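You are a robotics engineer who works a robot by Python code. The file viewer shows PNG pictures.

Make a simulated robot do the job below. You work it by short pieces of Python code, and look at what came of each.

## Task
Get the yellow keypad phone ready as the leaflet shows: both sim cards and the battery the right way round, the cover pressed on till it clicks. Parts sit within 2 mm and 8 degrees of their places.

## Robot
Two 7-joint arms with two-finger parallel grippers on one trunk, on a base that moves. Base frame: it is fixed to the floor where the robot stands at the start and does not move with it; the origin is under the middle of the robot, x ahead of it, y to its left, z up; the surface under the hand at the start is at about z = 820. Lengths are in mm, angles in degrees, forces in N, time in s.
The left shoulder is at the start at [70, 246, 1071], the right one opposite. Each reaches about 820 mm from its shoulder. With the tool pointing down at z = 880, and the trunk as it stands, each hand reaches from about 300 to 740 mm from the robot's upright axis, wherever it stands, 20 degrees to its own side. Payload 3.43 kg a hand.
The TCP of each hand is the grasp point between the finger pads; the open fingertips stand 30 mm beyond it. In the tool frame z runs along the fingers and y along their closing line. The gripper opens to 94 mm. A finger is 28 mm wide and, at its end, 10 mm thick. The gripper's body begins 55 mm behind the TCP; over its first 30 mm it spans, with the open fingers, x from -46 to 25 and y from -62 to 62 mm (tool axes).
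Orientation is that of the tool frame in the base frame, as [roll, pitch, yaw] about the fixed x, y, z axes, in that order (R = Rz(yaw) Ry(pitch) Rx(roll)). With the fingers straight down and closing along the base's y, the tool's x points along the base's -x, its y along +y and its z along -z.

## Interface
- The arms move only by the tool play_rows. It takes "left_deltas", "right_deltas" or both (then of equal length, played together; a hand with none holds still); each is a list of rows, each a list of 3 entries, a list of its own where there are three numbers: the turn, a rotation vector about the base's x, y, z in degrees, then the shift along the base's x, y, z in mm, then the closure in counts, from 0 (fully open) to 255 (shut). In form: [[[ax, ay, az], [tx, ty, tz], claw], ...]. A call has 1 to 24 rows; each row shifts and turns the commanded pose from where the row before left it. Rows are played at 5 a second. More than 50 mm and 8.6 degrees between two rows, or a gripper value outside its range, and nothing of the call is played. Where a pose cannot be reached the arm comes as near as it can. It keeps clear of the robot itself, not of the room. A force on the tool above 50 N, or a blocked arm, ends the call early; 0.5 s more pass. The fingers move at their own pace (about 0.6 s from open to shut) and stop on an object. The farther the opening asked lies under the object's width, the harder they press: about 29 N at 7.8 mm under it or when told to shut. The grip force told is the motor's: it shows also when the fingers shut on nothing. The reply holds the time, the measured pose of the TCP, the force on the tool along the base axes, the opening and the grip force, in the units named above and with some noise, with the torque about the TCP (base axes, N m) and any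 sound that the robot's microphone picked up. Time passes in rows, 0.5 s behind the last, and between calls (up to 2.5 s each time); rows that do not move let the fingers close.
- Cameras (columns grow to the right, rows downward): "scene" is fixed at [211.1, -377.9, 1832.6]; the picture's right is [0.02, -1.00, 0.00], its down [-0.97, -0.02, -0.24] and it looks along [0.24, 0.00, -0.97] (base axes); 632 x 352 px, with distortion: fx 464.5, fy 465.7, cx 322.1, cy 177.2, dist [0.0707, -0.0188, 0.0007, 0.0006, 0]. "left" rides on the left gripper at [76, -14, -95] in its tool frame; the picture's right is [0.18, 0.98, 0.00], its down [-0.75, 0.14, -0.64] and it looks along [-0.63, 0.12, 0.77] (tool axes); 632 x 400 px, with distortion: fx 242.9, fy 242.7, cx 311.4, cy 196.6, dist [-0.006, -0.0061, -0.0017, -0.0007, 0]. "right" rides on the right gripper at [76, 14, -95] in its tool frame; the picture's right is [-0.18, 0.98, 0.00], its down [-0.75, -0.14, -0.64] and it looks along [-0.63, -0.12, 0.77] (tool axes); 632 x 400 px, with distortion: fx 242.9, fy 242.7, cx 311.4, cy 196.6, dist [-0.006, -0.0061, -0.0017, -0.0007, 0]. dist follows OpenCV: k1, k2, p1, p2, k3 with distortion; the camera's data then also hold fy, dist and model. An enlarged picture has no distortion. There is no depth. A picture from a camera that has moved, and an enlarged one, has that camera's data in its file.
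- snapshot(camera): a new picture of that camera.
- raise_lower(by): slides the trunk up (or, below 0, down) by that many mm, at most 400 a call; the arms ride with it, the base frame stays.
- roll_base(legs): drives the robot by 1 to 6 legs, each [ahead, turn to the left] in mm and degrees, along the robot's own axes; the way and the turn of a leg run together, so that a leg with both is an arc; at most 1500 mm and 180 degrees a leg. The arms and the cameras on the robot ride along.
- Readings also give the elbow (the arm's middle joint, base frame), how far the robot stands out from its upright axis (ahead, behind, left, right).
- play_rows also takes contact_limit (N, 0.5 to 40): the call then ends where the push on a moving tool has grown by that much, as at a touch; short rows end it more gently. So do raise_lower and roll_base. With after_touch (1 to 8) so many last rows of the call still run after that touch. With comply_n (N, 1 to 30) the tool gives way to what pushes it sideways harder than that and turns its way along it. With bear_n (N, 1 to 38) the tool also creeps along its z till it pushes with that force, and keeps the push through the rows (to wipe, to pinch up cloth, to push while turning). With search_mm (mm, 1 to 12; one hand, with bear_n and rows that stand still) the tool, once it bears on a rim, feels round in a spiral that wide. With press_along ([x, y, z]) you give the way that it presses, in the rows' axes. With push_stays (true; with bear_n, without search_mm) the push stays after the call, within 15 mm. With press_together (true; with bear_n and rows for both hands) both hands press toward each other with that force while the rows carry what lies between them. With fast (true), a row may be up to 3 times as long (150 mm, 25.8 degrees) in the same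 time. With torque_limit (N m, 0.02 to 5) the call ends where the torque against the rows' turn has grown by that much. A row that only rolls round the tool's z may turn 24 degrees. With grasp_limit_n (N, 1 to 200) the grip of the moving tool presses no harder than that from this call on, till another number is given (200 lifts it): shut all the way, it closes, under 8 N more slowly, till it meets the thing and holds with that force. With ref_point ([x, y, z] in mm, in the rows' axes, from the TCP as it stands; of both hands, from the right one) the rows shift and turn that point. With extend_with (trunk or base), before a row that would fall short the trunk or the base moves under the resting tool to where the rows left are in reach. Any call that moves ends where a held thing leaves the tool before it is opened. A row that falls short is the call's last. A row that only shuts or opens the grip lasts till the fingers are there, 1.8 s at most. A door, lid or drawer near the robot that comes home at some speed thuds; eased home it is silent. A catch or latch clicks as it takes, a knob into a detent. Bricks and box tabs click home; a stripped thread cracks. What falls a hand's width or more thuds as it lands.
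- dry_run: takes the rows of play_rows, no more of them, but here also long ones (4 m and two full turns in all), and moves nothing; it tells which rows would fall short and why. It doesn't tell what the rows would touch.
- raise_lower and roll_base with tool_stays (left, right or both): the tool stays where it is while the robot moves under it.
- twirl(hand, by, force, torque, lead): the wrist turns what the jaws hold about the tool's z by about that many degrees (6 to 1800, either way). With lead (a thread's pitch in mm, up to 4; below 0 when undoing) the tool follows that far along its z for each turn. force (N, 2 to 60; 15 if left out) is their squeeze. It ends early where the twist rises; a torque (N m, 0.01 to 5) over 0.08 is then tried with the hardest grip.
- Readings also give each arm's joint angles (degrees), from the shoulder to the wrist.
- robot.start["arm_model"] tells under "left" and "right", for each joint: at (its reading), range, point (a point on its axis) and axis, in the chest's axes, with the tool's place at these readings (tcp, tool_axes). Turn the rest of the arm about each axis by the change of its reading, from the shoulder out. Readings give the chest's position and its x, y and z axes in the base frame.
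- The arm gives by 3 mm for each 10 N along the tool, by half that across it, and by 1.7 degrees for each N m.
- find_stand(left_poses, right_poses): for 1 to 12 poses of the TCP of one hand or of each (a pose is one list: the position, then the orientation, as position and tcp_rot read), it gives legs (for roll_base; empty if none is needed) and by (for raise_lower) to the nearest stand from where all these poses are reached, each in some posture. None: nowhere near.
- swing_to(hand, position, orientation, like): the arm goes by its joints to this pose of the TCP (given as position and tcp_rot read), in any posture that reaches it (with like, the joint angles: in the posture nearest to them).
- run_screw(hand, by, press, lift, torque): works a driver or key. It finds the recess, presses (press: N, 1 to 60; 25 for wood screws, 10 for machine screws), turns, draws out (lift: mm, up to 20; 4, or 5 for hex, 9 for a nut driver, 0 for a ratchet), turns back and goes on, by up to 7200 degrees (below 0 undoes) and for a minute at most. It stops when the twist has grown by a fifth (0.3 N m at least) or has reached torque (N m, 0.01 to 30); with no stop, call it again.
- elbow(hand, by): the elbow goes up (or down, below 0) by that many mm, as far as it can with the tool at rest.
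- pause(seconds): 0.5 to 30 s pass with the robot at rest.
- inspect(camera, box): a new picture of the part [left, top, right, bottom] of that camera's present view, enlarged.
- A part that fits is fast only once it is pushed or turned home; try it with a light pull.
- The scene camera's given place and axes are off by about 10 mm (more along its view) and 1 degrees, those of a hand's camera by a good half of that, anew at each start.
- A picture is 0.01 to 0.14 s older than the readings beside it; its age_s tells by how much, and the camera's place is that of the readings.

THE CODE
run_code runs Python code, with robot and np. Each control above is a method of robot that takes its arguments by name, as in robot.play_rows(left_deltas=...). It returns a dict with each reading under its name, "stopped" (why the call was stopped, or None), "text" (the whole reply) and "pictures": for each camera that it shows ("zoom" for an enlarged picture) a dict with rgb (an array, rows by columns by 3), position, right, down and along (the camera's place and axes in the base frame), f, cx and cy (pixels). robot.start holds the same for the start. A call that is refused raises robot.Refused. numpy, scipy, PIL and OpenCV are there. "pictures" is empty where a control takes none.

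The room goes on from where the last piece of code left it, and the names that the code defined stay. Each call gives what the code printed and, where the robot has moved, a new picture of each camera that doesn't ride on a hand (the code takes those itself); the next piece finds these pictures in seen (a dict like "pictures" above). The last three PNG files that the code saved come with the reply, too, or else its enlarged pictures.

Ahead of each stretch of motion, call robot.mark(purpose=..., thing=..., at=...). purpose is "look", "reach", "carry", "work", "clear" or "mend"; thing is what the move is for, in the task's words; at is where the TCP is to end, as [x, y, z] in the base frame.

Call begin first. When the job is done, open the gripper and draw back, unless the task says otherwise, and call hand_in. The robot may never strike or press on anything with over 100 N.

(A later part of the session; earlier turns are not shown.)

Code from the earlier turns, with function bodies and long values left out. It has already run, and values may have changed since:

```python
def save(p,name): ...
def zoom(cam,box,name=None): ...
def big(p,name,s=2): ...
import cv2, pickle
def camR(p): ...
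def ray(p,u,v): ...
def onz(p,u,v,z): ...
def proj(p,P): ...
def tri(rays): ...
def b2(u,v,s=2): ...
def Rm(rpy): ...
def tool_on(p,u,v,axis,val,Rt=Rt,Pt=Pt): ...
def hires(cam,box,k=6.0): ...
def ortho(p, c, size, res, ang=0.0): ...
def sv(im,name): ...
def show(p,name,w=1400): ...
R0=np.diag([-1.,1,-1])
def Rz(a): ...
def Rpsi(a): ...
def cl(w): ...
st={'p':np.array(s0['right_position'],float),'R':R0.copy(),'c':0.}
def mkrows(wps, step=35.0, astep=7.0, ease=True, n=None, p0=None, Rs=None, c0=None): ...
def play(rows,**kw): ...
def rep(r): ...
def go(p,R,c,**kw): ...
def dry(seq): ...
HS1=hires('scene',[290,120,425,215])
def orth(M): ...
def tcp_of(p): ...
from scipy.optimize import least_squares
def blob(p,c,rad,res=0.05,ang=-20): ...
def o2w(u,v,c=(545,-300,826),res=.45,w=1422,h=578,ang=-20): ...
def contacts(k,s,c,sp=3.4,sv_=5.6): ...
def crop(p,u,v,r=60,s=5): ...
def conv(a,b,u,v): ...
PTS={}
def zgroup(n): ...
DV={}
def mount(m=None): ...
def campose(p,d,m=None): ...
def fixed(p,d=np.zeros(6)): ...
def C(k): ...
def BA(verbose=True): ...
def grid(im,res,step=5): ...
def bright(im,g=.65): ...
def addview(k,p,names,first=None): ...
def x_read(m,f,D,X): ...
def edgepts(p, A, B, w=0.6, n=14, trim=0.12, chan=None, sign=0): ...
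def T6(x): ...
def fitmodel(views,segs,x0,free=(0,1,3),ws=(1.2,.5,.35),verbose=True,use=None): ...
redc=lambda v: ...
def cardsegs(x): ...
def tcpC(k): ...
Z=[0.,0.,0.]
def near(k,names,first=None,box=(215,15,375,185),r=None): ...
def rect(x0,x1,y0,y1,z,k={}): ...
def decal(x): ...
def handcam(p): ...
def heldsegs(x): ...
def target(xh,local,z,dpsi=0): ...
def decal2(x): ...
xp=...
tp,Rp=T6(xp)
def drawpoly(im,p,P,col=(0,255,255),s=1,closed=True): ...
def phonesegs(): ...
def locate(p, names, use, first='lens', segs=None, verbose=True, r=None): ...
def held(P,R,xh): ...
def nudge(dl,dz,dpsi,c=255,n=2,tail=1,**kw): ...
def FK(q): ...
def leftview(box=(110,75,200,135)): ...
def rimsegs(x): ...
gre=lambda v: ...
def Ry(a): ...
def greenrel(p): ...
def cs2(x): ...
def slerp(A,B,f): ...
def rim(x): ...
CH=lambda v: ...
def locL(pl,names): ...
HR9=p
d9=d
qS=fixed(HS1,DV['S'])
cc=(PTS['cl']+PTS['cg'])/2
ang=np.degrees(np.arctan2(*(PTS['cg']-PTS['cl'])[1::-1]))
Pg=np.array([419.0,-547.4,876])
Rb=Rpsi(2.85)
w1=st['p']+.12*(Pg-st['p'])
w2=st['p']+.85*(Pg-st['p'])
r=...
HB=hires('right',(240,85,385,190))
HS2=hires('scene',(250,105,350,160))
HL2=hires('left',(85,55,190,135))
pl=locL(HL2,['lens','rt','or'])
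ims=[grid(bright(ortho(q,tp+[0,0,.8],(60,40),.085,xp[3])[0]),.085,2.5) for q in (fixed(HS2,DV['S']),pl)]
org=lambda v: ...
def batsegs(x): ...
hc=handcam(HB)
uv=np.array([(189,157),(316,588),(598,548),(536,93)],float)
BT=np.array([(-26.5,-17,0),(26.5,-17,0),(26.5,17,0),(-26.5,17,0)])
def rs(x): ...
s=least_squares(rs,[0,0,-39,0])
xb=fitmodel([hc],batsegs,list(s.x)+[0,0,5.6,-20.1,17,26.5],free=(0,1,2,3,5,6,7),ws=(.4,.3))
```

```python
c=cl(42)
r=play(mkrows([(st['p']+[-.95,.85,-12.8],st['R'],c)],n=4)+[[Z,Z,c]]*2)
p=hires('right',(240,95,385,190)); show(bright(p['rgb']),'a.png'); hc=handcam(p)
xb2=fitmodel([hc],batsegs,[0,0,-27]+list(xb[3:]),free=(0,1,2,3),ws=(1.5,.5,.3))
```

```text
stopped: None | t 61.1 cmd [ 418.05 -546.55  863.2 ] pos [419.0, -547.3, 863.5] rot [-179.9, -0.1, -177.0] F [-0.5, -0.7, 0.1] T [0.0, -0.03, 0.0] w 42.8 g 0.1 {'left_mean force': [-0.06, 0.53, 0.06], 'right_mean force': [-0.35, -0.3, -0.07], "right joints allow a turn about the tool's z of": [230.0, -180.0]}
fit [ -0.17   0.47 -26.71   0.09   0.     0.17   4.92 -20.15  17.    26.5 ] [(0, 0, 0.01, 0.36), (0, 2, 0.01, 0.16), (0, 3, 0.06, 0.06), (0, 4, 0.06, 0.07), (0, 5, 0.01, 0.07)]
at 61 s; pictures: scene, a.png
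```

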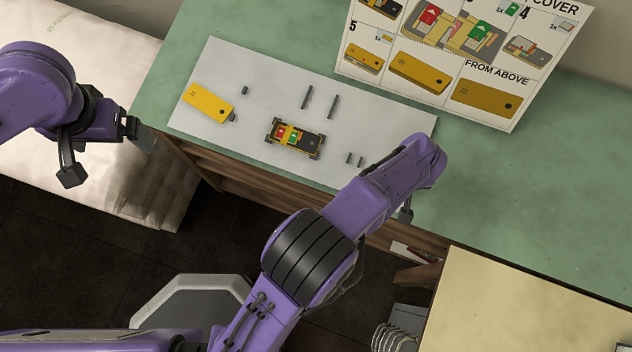

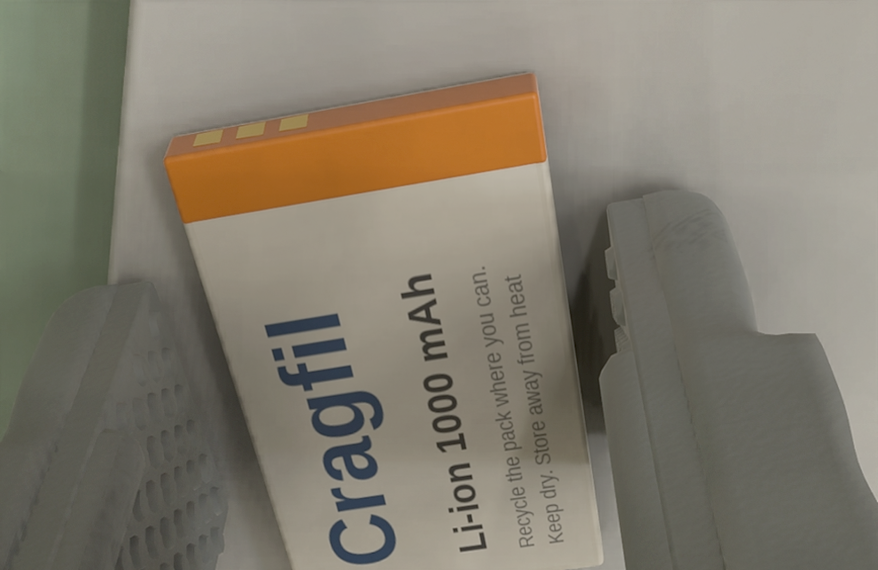

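```python
r=play([[Z,Z,255]],grasp_limit_n=10)
p=hires('right',(240,95,385,195)); show(bright(p['rgb']),'b.png'); hc=handcam(p); HBg=p
def batheld(x):
    h,ob,W,L=x[6:10]; k=dict(sign=-1); ko=dict(chan=lambda v:v[:,0]-v[:,2],sign=-1)
    return [((-26,-W,-.15),(-20.5,-W,-.15),dict(n=6,**ko)),((L,-16,-.15),(L,8,-.15),k),((-20.5,W,-.3),(-26,W,-.3),dict(n=6,**ko)),((-L,16,-h+.15),(-L,-16,-h+.15),ko),((ob,-16,0),(ob,16,0),dict(sign=1)),((-L,16,-.1),(-L,-2,-.1),ko),((14,-W,-.15),(26,-W,-.15),dict(n=6,sign=-1))]
xhb=fitmodel([hc],batheld,[xb2[0],0]+list(xb2[2:]),free=(0,1,2,3,5),ws=(1.,.5,.3))
assert 32<r['right_width']<35
psi=xp[3]+90-xhb[3]; Pg=tp-Rz(psi)@np.r_[xhb[:2],0]; Pg[2]=880.5; Pg+=[-1.0,.6,0]
robot.mark(purpose='carry',thing='battery',at=[Pg[0],Pg[1],875.2])
Rb=Rpsi(psi); w0=st['p']+[0,0,14]; w1=st['p']+.14*(Pg-st['p']); w1[2]=897; w2=st['p']+.88*(Pg-st['p']); w2[2]=897
r=play(mkrows([(w0,st['R'],255),(w1,slerp(st['R'],Rb,.12),255),(w2,slerp(st['R'],Rb,.9),255),(Pg,Rb,255)],step=26)+[[Z,Z,255]]*3); print(r['right_joint angles'],r['chest position'])
HB2=hires('right',(215,20,400,215)); show(bright(HB2['rgb']),'a.png'); print(HB2['spread'])
big(zoom('left',[90,65,195,135]),'c.png')
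```

```text
stopped: None | t 62.6 cmd [ 418.05 -546.55  863.2 ] pos [419.3, -547.3, 863.3] rot [-179.9, 0.0, -177.2] F [0.5, -0.6, -0.2] T [0.0, -0.01, 0.0] w 33.2 g 8.6 {'left_mean force': [0.17, 0.23, -0.07], 'right_mean force': [0.12, 0.07, -0.07], "right joints allow a turn about the tool's z of": [230.0, -180.0]}
fit [ -0.26   0.2  -26.08   0.17   0.     0.07   4.92 -20.15  17.    26.5 ] [(0, 0, 0.02, 0.1), (0, 1, 0.08, 0.13), (0, 2, -0.11, 0.1), (0, 3, 0.1, 0.13), (0, 4, 0.01, 0.17), (0, 5, -0.07, 0.1), (0, 6, -0.29, 0.58)]
stopped: None | t 66.4 cmd [ 532.22 -301.69  880.5 ] pos [532.2, -303.7, 881.2] rot [-179.9, 0.3, -110.0] F [0.7, 0.7, 0.1] T [0.0, 0.01, 0.04] w 33.2 g 8.3 {'left_mean force': [-0.16, -0.01, 0.25], 'right_mean force': [0.18, 0.17, -0.63], "right joints allow a turn about the tool's z of": [150.0, -160.0]}
[142.3, 7.9, -2.8, 95.4, 8.3, -54.1, -58.4] [-0.9, -0.7, 1069.9]
[0. 0. 0.]
at 66 s; pictures: scene, b.png, a.png, c.png
```

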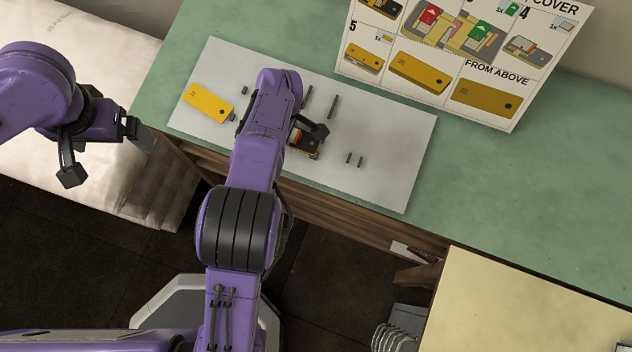

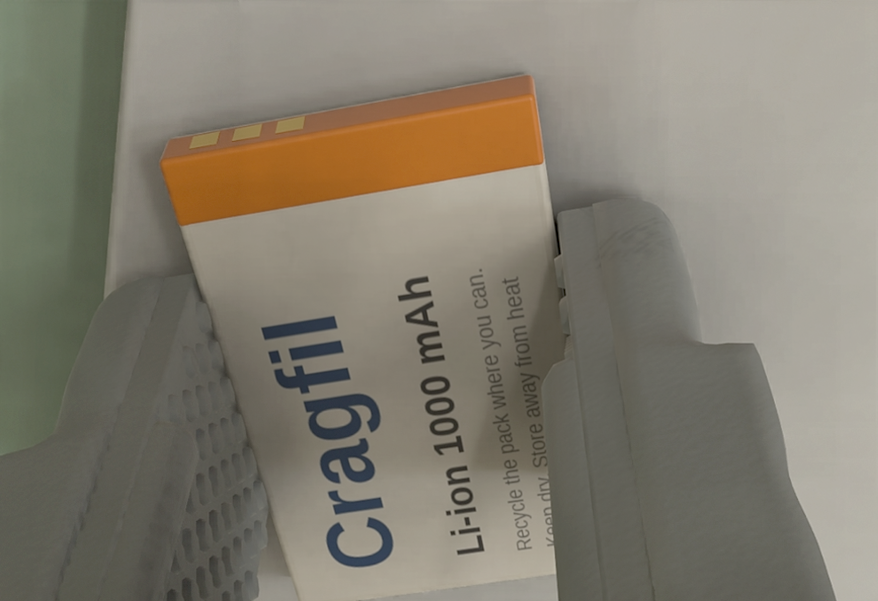

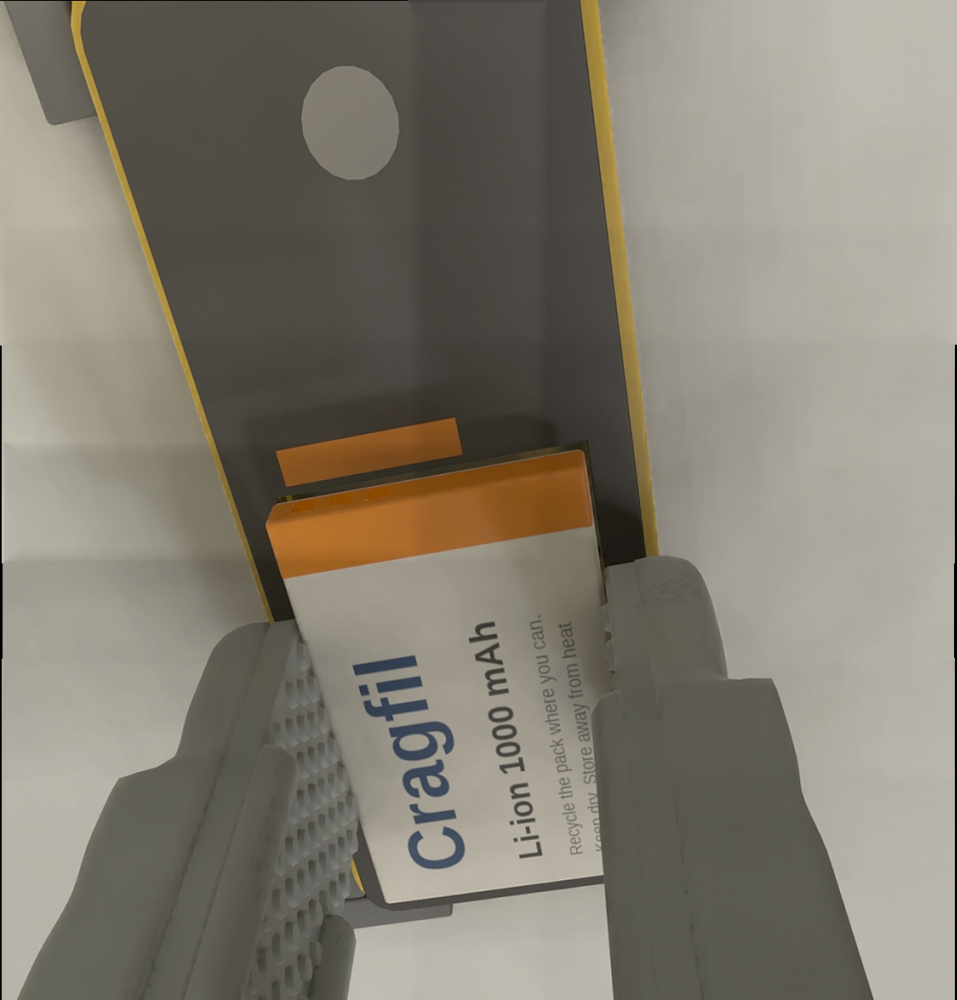

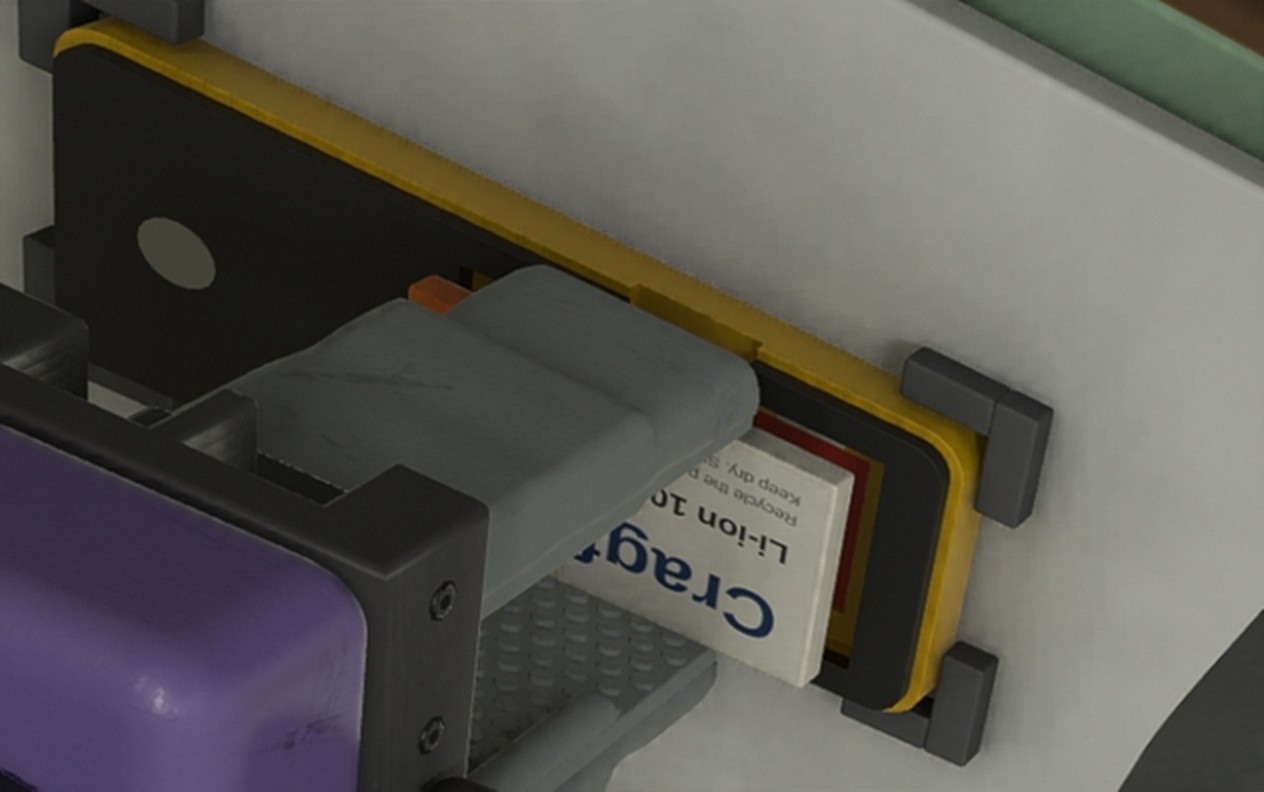

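```python
yel=lambda v:v[:,0]-v[:,2]
def outer(x):
    a,z,a2,z2,y1,y2=x[6:12]; k=dict(chan=yel,sign=1); k2=dict(chan=yel,sign=-1)
    return [((a,-68,z),(a,-22,z),k),((-a,-22,z),(-a,-68,z),k),((-a,-22,z2),(-a,-68,z2),k),((a2,-68,z2),(a2,-22,z2),k2),((-a2,-22,z2),(-a2,-68,z2),k2),((16,y1,z),(-16,y1,z),k),((-16,y2,z),(16,y2,z),k)]
xo=fitmodel([C('R1'),C('R4'),C('S'),C('R2')],outer,list(xp[:6])+[22.25,7.2,24,3.9,34.25,-74.25],free=(6,8,9,10,11),ws=(.4,.3),use=[[0,2,3,5,6],[2],[0,2,5],[5]])
SEG2=outer(xo)+rect(-4,16.03,-32.02,-28.02,7.4,dict(chan=yel,sign=-1,n=6))
d,P_,R_=locate(HB2,['lens','or'],[0,1,3,4],segs=SEG2)
xhb2=fitmodel([handcam(HB2)],batheld,xhb,free=(0,1,2,3,5),ws=(.4,.3),use=[[0,1,2,3,4,6]])
held(P_,R_,xhb); held(P_,R_,xhb2)
pl=locL(hires('left',(92,70,192,130)),['lens'])
c=tp.copy(); c[2]=(P_+R_@R0@xhb2[:3])[2]
ims=[ortho(q,c,(42,62),.07,xp[3]+90)[0] for q in (fixed(HB2,d),pl)]
sv(np.hstack([grid(bright(i),.07,2.5) for i in ims]),'a.png')
def shift(a,b):
    a=a.astype(np.float32).mean(2); b=b.astype(np.float32).mean(2); W=np.eye(2,3,dtype=np.float32)
    cc,W=cv2.findTransformECC(a,b,W,cv2.MOTION_TRANSLATION,(3,100,1e-5),None,7); return W[:,2],cc
for dz in (-.5,0,.5):
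    cc_=c+Rp@[3,18,dz]; print(dz,shift(*[ortho(q,cc_,(22,11),.05,xp[3]+90)[0] for q in (fixed(HB2,d),pl)]))
```

```text
fit [ 532.95 -302.47  837.43  -19.89    0.      0.     22.35    7.2    24.02    4.14   34.35  -74.4 ] [(0, 0, 0.09, 0.03), (0, 2, -0.01, 0.13), (0, 3, -0.01, 0.05), (0, 5, 0.09, 0.05), (0, 6, 0.01, 0.05), (1, 2, 0.03, 0.09), (2, 0, -0.29, 0.05), (2, 2, -0.07, 0.02), (2, 5, -0.17, 0.02), (3, 5, -0.04, 0.06)]
d [-0.31  0.04 -0.17  0.    0.03  0.11] res [0.4, 0.5, 2.3, 0.9, 1.3, 0.9, 1.1] TCP [ 532.56 -303.67  880.61] [-0.1  -0.11 69.89]
fit [ -0.33   0.16 -25.97   0.1    0.     0.12   4.92 -20.15  17.    26.5 ] [(0, 0, 0.02, 0.03), (0, 1, -0.0, 0.07), (0, 2, -0.07, 0.1), (0, 3, 0.13, 0.18), (0, 4, 0.01, 0.09), (0, 6, -0.11, 0.03)]
held in phone [-0.11 -1.47 17.09] [-0.1  -0.04 89.95]
held in phone [-0.08 -1.54 17.2 ] [-0.1   0.01 89.88]
left res [ 0.  0. -0.  0. -0.  0.  0.  0.]
-0.5 (array([ 7.29, 11.4 ], dtype=float32), 0.9740165696136968)
0 (array([2.22, 0.25], dtype=float32), 0.9774116400164752)
0.5 (array([ -2.77, -10.96], dtype=float32), 0.9804010645745991)
at 66 s; pictures: a.png
```

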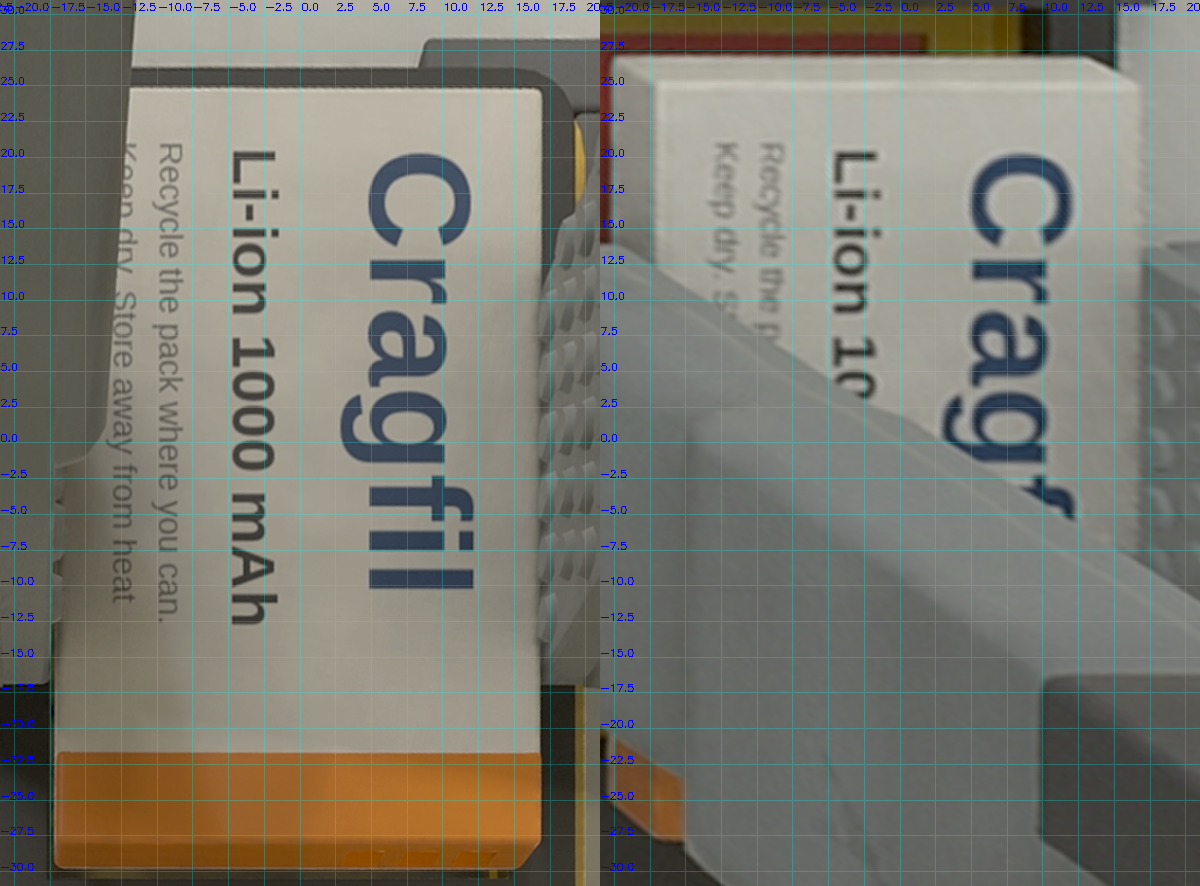

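```python
xhb=xhb2
def batcheck(name='a.png'):
    p=hires('right',(225,25,365,145)); d,P_,R_=locate(p,['lens','or'],[0,1,3,4],segs=SEG2); a,e=held(P_,R_,xhb); show(bright(p['rgb']),name,800); print(p['spread']); return p,d,a
r=play([[Z,[.35,.85,-1.6],255],[Z,[.15,.4,-1.7],255]]+[[Z,Z,255]]*4)
p,d,a=batcheck()
```

```text
stopped: None | t 67.7 cmd [ 532.72 -300.44  877.2 ] pos [534.4, -302.7, 878.7] rot [-179.9, 0.2, -110.2] F [1.0, -0.4, 0.2] T [-0.02, -0.01, 0.02] w 33.2 g 8.2 {'left_mean force': [0.03, 0.2, -0.14], 'right_mean force': [-0.17, 0.03, 0.1], "right joints allow a turn about the tool's z of": [150.0, -160.0]}
d [-0.08  0.01  0.36  0.08  0.1   0.01] res [0.5, 0.4, 0.6, 1.0, 1.3, 0.8, 1.2] TCP [ 534.61 -301.93  877.59] [-0.12 -0.16 69.83]
held in phone [ 1.27  0.82 14.18] [-0.12 -0.04 89.82]
[0. 0. 0.]
at 68 s; pictures: scene, a.png
```

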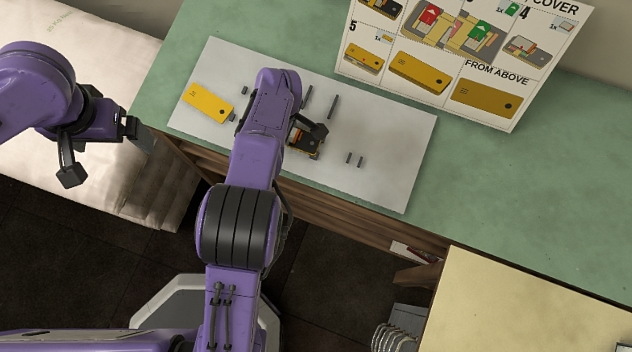

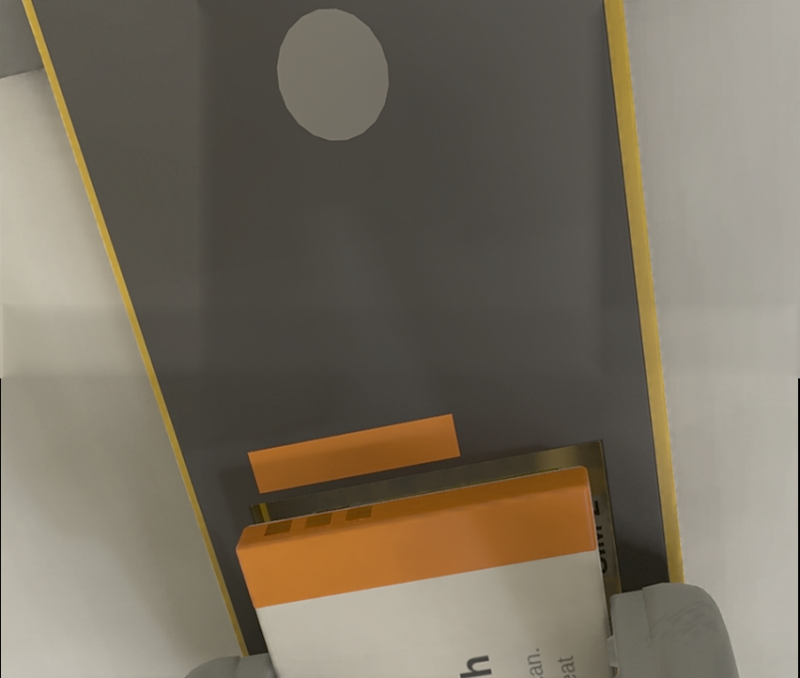

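```python
r=play([[Z,[-.75,-.2,-.6],255]]+[[Z,Z,255]]*4)
p,d,a=batcheck()
```

```text
stopped: None | t 68.8 cmd [ 531.97 -300.64  876.6 ] pos [533.6, -303.0, 877.6] rot [-179.8, 0.2, -110.2] F [0.6, 0.4, -0.6] T [0.02, 0.0, -0.01] w 33.2 g 8.3 {'left_mean force': [0.26, 0.37, -0.02], 'right_mean force': [-0.22, 0.16, -0.38], "right joints allow a turn about the tool's z of": [150.0, -160.0]}
d [ 0.66 -0.26  0.35  0.09  0.14  0.11] res [0.8, 0.4, 0.6, 0.9, 1.2, 0.8, 1.3] TCP [ 533.68 -302.08  877.41] [-0.14 -0.18 69.83]
held in phone [ 0.46  0.37 14.  ] [-0.14 -0.06 89.82]
[0. 0. 0.]
at 69 s; pictures: scene, a.png
```

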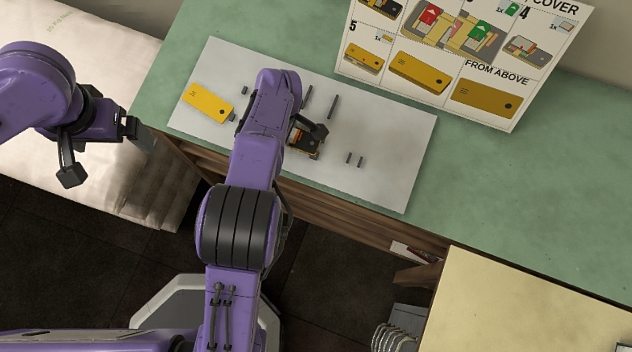

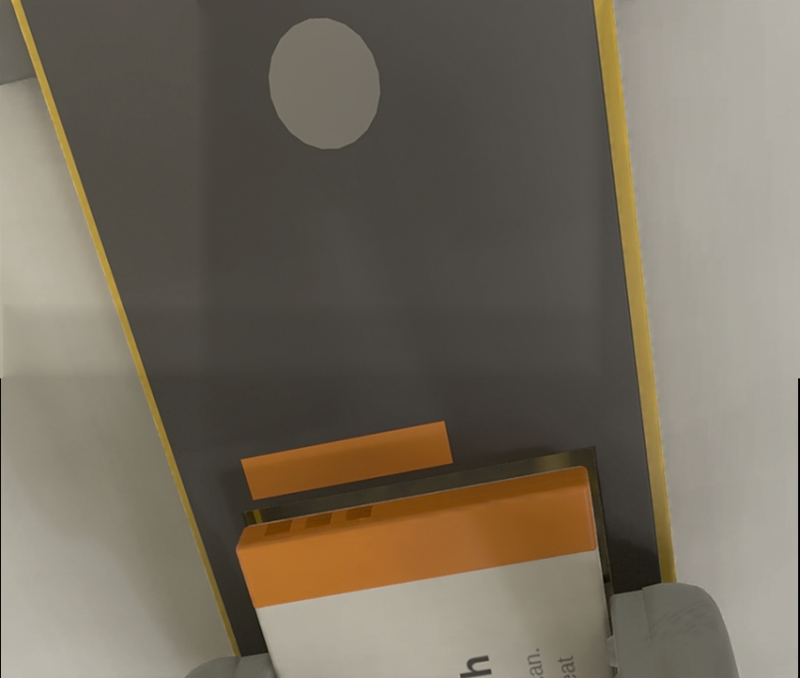

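```python
r=play([[Z,[-.45,0,-.5],255]]+[[Z,[0,0,-.6],255]]*4+[[Z,Z,255]]*2,contact_limit=2.5)
p,d,a=batcheck()
big(zoom('left',[90,65,195,135]),'c.png')
```

```text
stopped: stopped in row 5 (right hand): the force on the tool changed by as much as was asked; the commanded pose now lies on the row's line, as far along as the tool got | t 70.4 cmd [ 531.52 -300.64  873.7 ] pos [532.4, -301.0, 876.6] rot [-179.9, 0.2, -110.2] F [-0.6, 0.5, 1.1] T [0.04, 0.0, -0.01] w 33.2 g 8.3 {"right joints allow a turn about the tool's z of": [160.0, -160.0], 'stopped in row 5 (right hand)': "the force on the tool changed by as much as was asked; the commanded pose now lies on the row's line, as far along as the tool got"}
d [ 0.85 -0.32 -0.6   0.11  0.08 -0.  ] res [0.7, 0.6, 0.9, 0.9, 1.4, 0.8, 1.2] TCP [ 533.16 -301.21  876.26] [-0.1  -0.22 69.8 ]
held in phone [-0.35  1.02 12.85] [-0.1  -0.1  89.79]
[0. 0. 0.]
at 70 s; pictures: scene, a.png, c.png
```

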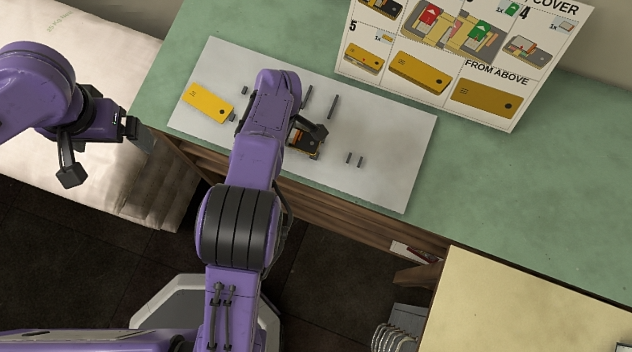

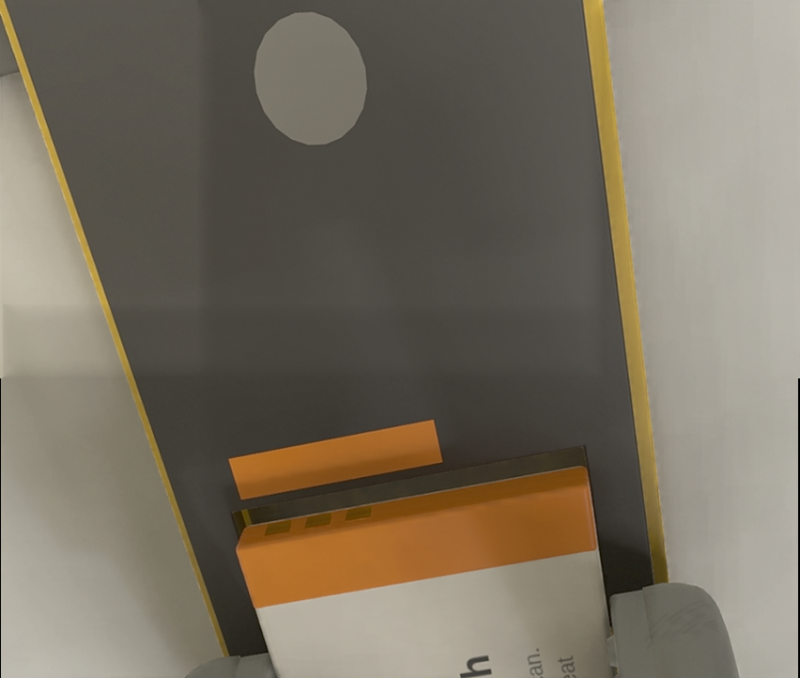

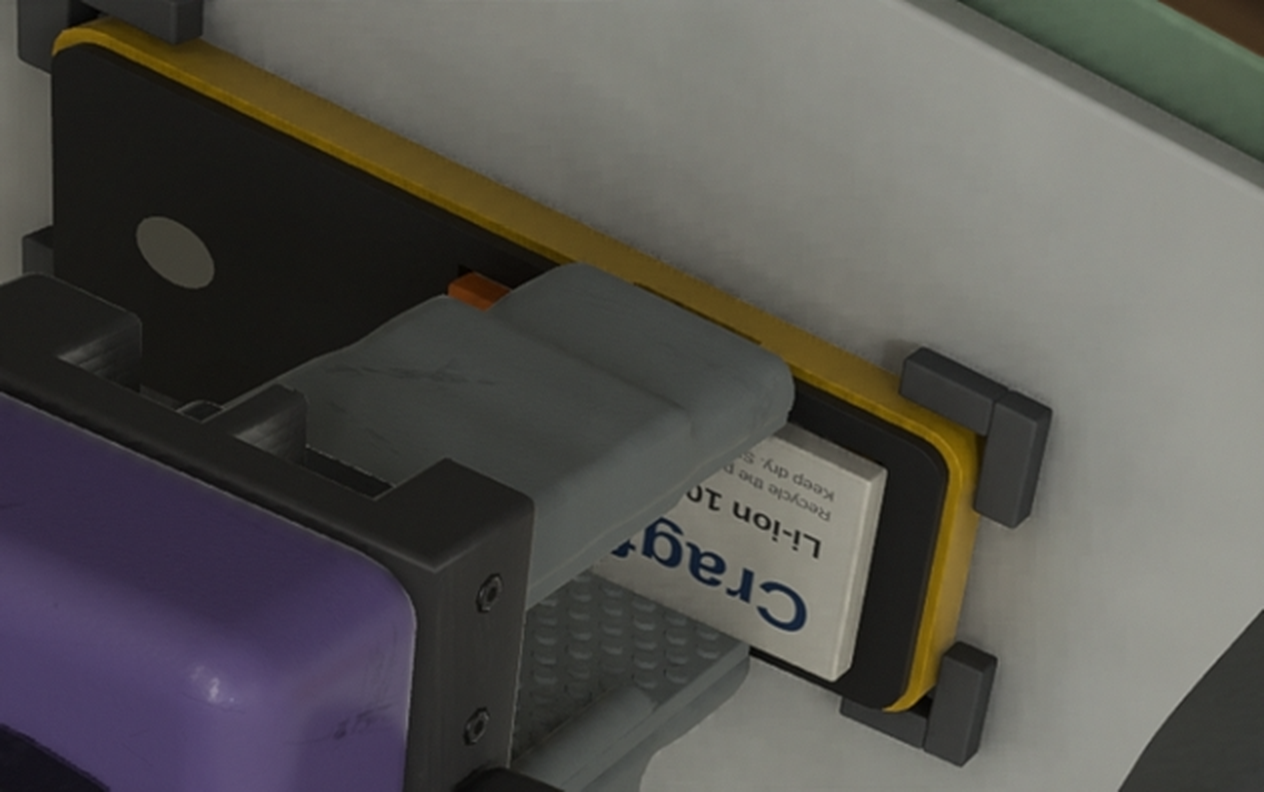

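```python
st['p'][2]=875.8
r=play([[Z,[0,-.85,0],255]]+[[Z,Z,255]]*4)
p,d,a=batcheck()
```

```text
stopped: None | t 71.4 cmd [ 531.52 -301.49  875.8 ] pos [532.4, -301.0, 876.6] rot [-179.9, 0.2, -110.2] F [0.5, 0.2, 0.8] T [0.05, -0.01, 0.01] w 33.2 g 8.4 {'left_mean force': [0.09, -0.2, -0.03], 'right_mean force': [-0.46, -0.24, 0.57], "right joints allow a turn about the tool's z of": [160.0, -160.0]}
d [ 0.87 -0.37 -0.54  0.1   0.08  0.  ] res [0.7, 0.6, 0.9, 0.9, 1.3, 0.8, 1.2] TCP [ 533.17 -301.21  876.28] [-0.12 -0.2  69.81]
held in phone [-0.33  1.02 12.87] [-0.12 -0.08 89.8 ]
[0. 0. 0.]
at 71 s; pictures: scene, a.png
```

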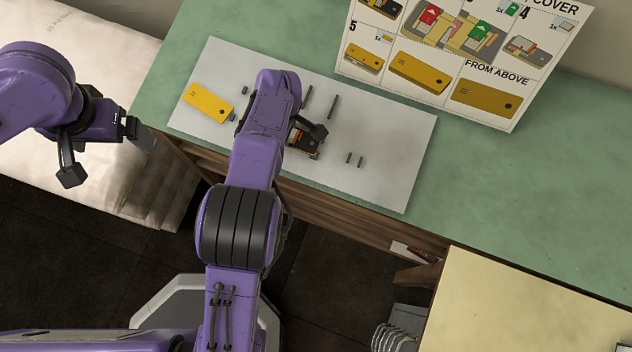

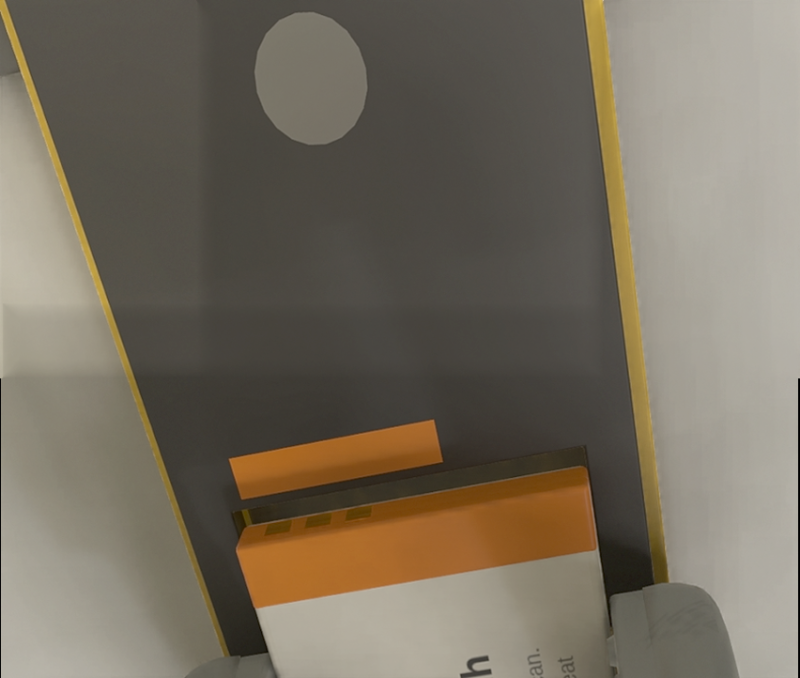

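```python
r=play([[Z,[0,-.35,0],255]]+[[Z,Z,255]]*4)
p,d,a=batcheck()
```

```text
stopped: None | t 72.5 cmd [ 531.52 -301.84  875.8 ] pos [533.0, -301.8, 876.9] rot [-179.8, 0.2, -110.2] F [0.3, 0.1, 0.9] T [0.02, 0.03, -0.02] w 33.2 g 8.2 {'left_mean force': [0.3, 0.09, 0.33], 'right_mean force': [-0.41, -0.04, 1.03], "right joints allow a turn about the tool's z of": [160.0, -160.0]}
d [ 0.49 -0.08  0.29  0.08  0.08  0.07] res [0.5, 0.6, 1.0, 0.9, 1.4, 0.8, 1.2] TCP [ 533.89 -301.27  876.32] [-0.14 -0.18 69.81]
held in phone [ 0.38  1.2  12.91] [-0.14 -0.06 89.81]
[0. 0. 0.]
at 73 s; pictures: scene, a.png
```

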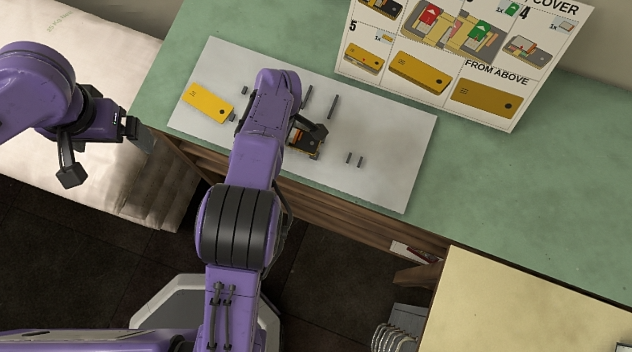

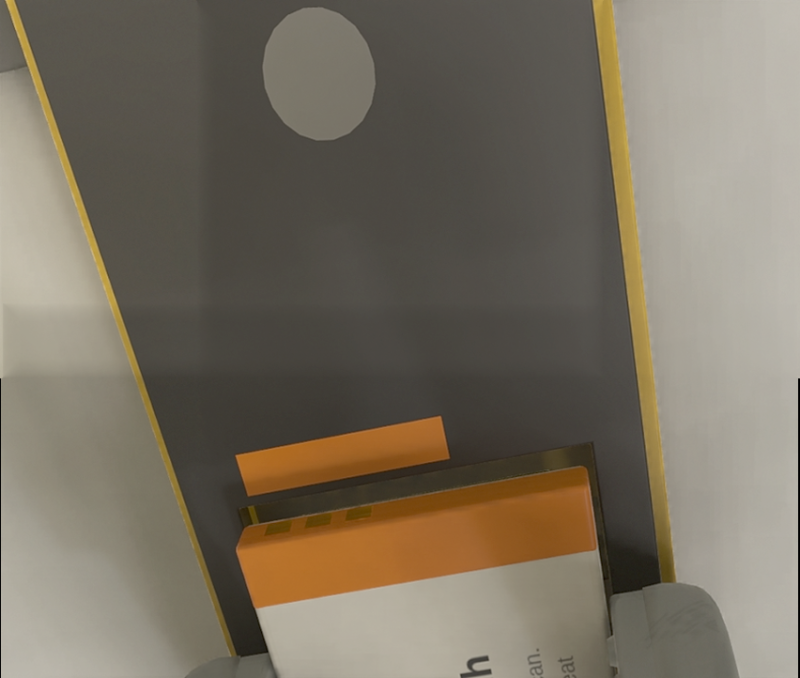

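```python
r=play([[Z,[-.5,-.7,0],255]]+[[Z,Z,255]]*4)
p,d,a=batcheck()
```

```text
stopped: None | t 73.6 cmd [ 531.02 -302.54  875.8 ] pos [533.2, -303.5, 876.0] rot [-179.9, 0.2, -110.2] F [0.0, 0.1, 1.0] T [0.01, 0.03, 0.0] w 33.2 g 8.4 {'left_mean force': [-0.13, 0.02, 0.33], 'right_mean force': [0.16, -0.25, -0.12], "right joints allow a turn about the tool's z of": [160.0, -160.0]}
d [-0.43  0.18  0.94  0.08  0.13  0.02] res [0.7, 0.5, 0.8, 0.9, 1.3, 0.8, 1.2] TCP [ 533.04 -302.4   876.06] [-0.11 -0.16 69.8 ]
held in phone [-0.05 -0.16 12.65] [-0.11 -0.04 89.8 ]
[0. 0. 0.]
at 74 s; pictures: scene, a.png
```

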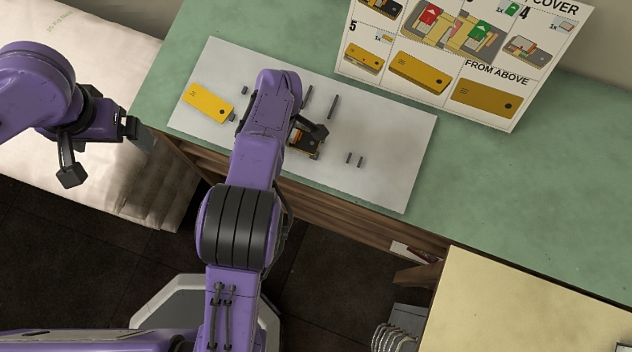

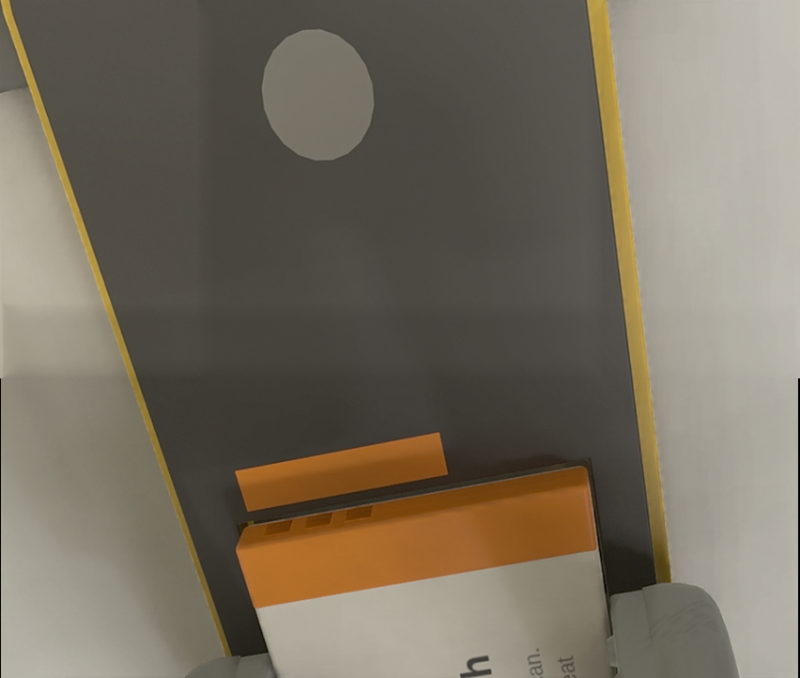

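```python
r=play([[Z,[0,0,-1.1],255]]+[[Z,Z,255]]*3)
p,d,a=batcheck()
if abs(a[0])<.55 and abs(a[1])<.55 and a[2]<12.7:
    robot.mark(purpose='clear',thing='battery',at=st['p'].tolist())
    r=play([[Z,Z,cl(44)]]*2)
    HB3=hires('right',(215,25,400,205)); show(bright(HB3['rgb']),'a.png')
    d,P_,R_=locate(HB3,['lens','or'],[0,1,3,4],segs=SEG2); dB3=d
    x=fitmodel([fixed(HB3,d)],batsegs,list(tp+[0,0,6.7])+[xp[3]+90,0,0]+list(xhb[6:]),free=(0,1,2,3),ws=(.6,.4,.3),use=[[0,1,2,4]]); print(Rp.T@(x[:3]-tp))
big(zoom('left',[90,65,195,135]),'c.png')
```

```text
stopped: None | t 74.5 cmd [ 531.02 -302.54  874.7 ] pos [534.1, -302.9, 875.0] rot [-179.8, 0.2, -110.2] F [0.3, -0.4, -0.5] T [0.0, -0.01, -0.02] w 33.2 g 8.1 {'left_mean force': [-0.13, 0.02, 0.24], 'right_mean force': [0.18, 0.02, -0.07], "right joints allow a turn about the tool's z of": [160.0, -160.0]}
d [-0.88  1.85  0.73  0.06  0.08  0.06] res [1.1, 0.7, 1.3, 0.9, 1.3, 0.8, 1.2] TCP [ 533.15 -302.55  874.89] [-0.1  -0.19 69.82]
held in phone [ 0.1  -0.25 11.48] [-0.1  -0.07 89.81]
[0. 0. 0.]
stopped: None | t 75.3 cmd [ 531.02 -302.54  874.7 ] pos [534.2, -302.9, 875.1] rot [-179.9, 0.2, -110.2] F [0.0, -0.6, -0.4] T [0.0, 0.0, 0.02] w 43.3 g 0.0 {'left_mean force': [-0.25, 0.02, 0.07], 'right_mean force': [-0.06, 0.12, 0.33], "right joints allow a turn about the tool's z of": [160.0, -160.0]}
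d [-0.53  1.63  0.5  -0.07  0.05  0.15] res [1.0, 0.3, 1.2, 0.8, 1.4, 1.0, 1.3] TCP [ 533.56 -302.77  874.75] [-0.16 -0.07 69.91]
fit [ 532.5  -302.59  843.86   69.94    0.      0.      4.92  -20.15   17.     26.5 ] [(0, 0, 0.05, 0.24), (0, 1, -0.03, 0.11), (0, 2, -0.0, 1.33), (0, 4, 0.03, 0.16)]
[-0.38 -0.27  6.42]
at 75 s; pictures: scene, a.png, c.png
```

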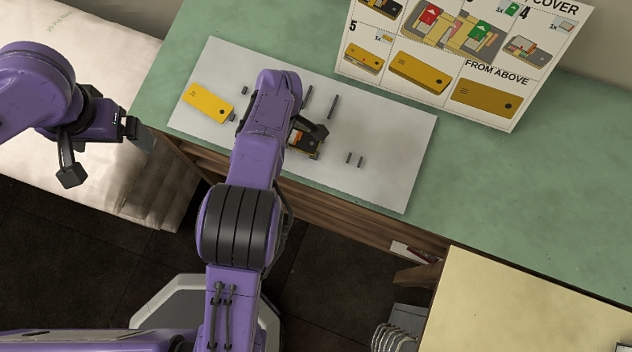

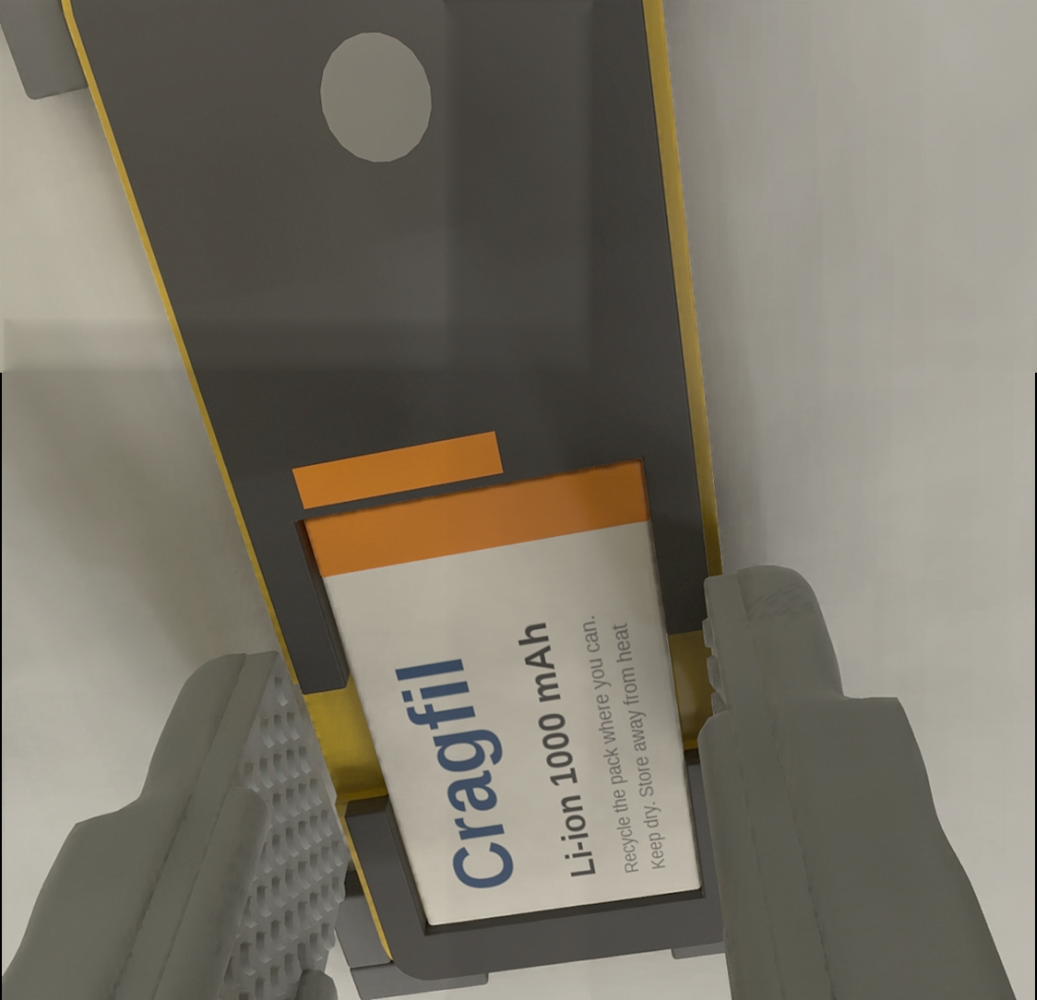

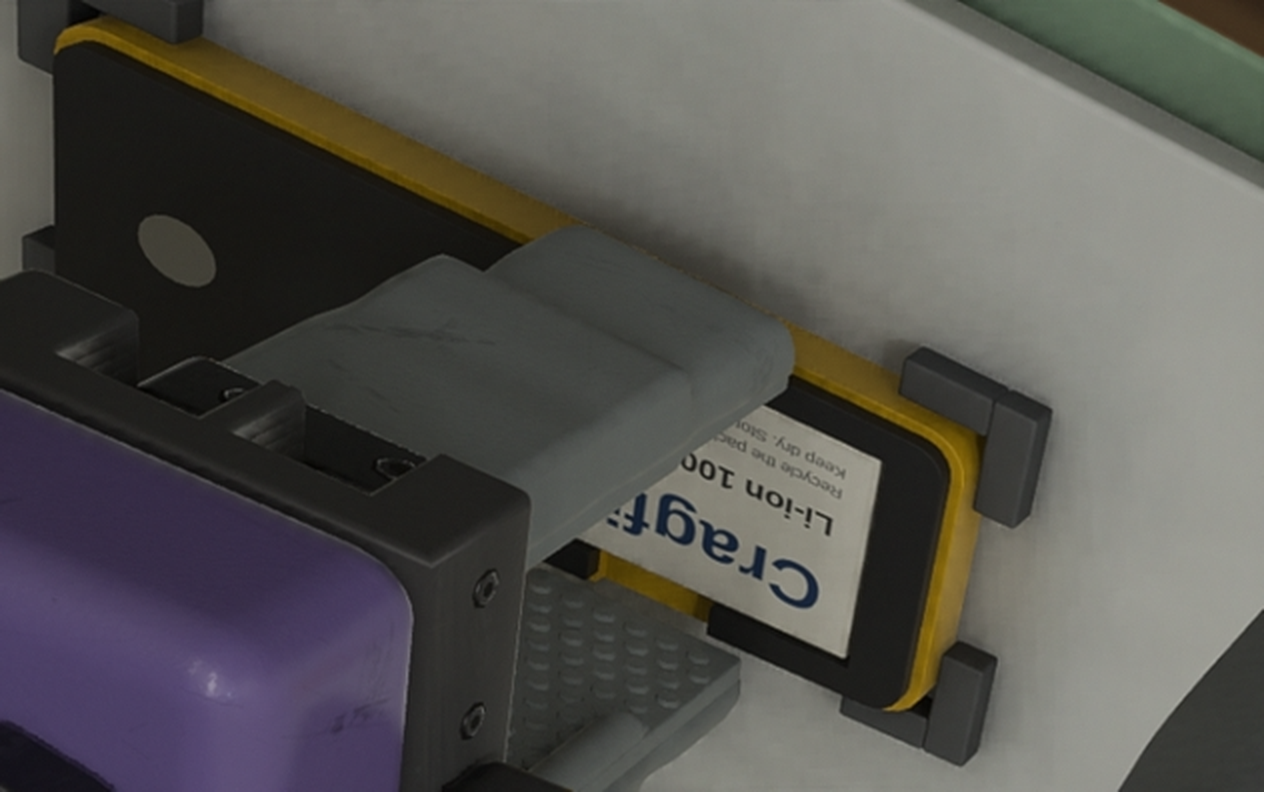

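```python
Pc=np.array([606.4,-120.9,876]); Rc=Rpsi(58.2)
w1=st['p']+.12*(Pc-st['p']); w1[2]=895; w2=st['p']+.85*(Pc-st['p']); w2[2]=895
rowsC=mkrows([(w1,slerp(st['R'],Rc,.15),cl(50)),(w2,slerp(st['R'],Rc,.9),cl(58)),(Pc,Rc,cl(58))],step=36)+[[Z,Z,cl(58)]]*2
down=[[Z,[0,0,-13],cl(58)]]
print(robot.dry_run(right_deltas=rowsC+down)['text'])
for dl in ([0,40,0],[-20,60,0],[-30,90,0]):
    n=len(rowsC); w=np.array([.12,.23,.3,.23,.12]+[0]*(n-5)); L=[[Z,(np.array(dl)*x).tolist(),0] for x in w]
    print(dl,robot.dry_run(right_deltas=rowsC+down,left_deltas=L+[[Z,Z,0]])['text'])
sv(np.zeros((8,8,3),np.uint8),'a.png')
```

```text
every row is in reach
[0, 40, 0] every row is in reach
[-20, 60, 0] every row is in reach
[-30, 90, 0] every row is in reach
at 75 s; pictures: scene, a.png
```

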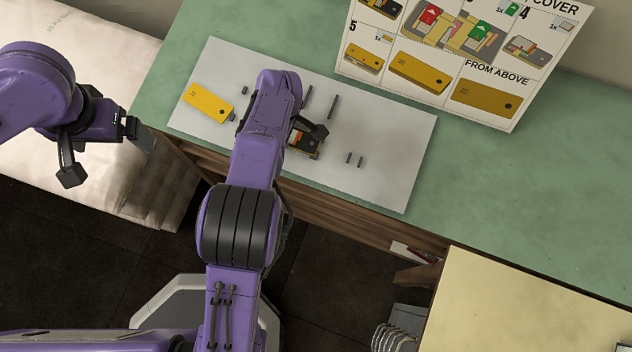

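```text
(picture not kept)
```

```python
robot.mark(purpose='reach',thing='cover',at=[606.4,-120.9,863])
n=len(rowsC); w=np.array([.08,.18,.24,.24,.18,.08]+[0]*(n-6)); L=[[Z,(np.array([0,50.,0])*x).tolist(),0] for x in w]
r=play(rowsC,left_deltas=L); print(r['right_joint angles'],r['chest position'],r['right_elbow'],r['left_position'],r['left_wrist_force'])
HK=hires('right',(200,20,410,225)); show(bright(HK['rgb']),'a.png'); print(HK['spread'],tcp_of(HK)[0])
HS3=hires('scene',(250,105,350,160)); HL3=hires('left',(55,45,175,135)); big(HL3,'b.png'); big(HS3,'c.png')
```

```text
stopped: None | t 77.8 cmd [ 606.4 -120.9  876. ] pos [606.1, -121.0, 877.8] rot [180.0, 0.2, -121.7] F [0.1, 0.1, -0.4] T [0.04, 0.01, -0.01] w 56.5 g 0.0 {'left_mean force': [-0.52, -0.27, 0.14], 'right_mean force': [0.02, 0.14, -0.67], "left joints allow a turn about the tool's z of": [320.0, -100.0], "right joints allow a turn about the tool's z of": [60.0, -180.0]}
[127.1, -11.6, 6.4, 68.0, 21.0, -68.5, -27.6] [-0.9, -0.7, 1069.8] [314.5, -183.8, 1216.6] [420.0, -5.3, 1137.6] [-0.6, 0.3, -0.3]
[0. 0. 0.] [ 606.88 -121.22  877.32]
at 78 s; pictures: scene, a.png, b.png, c.png
```

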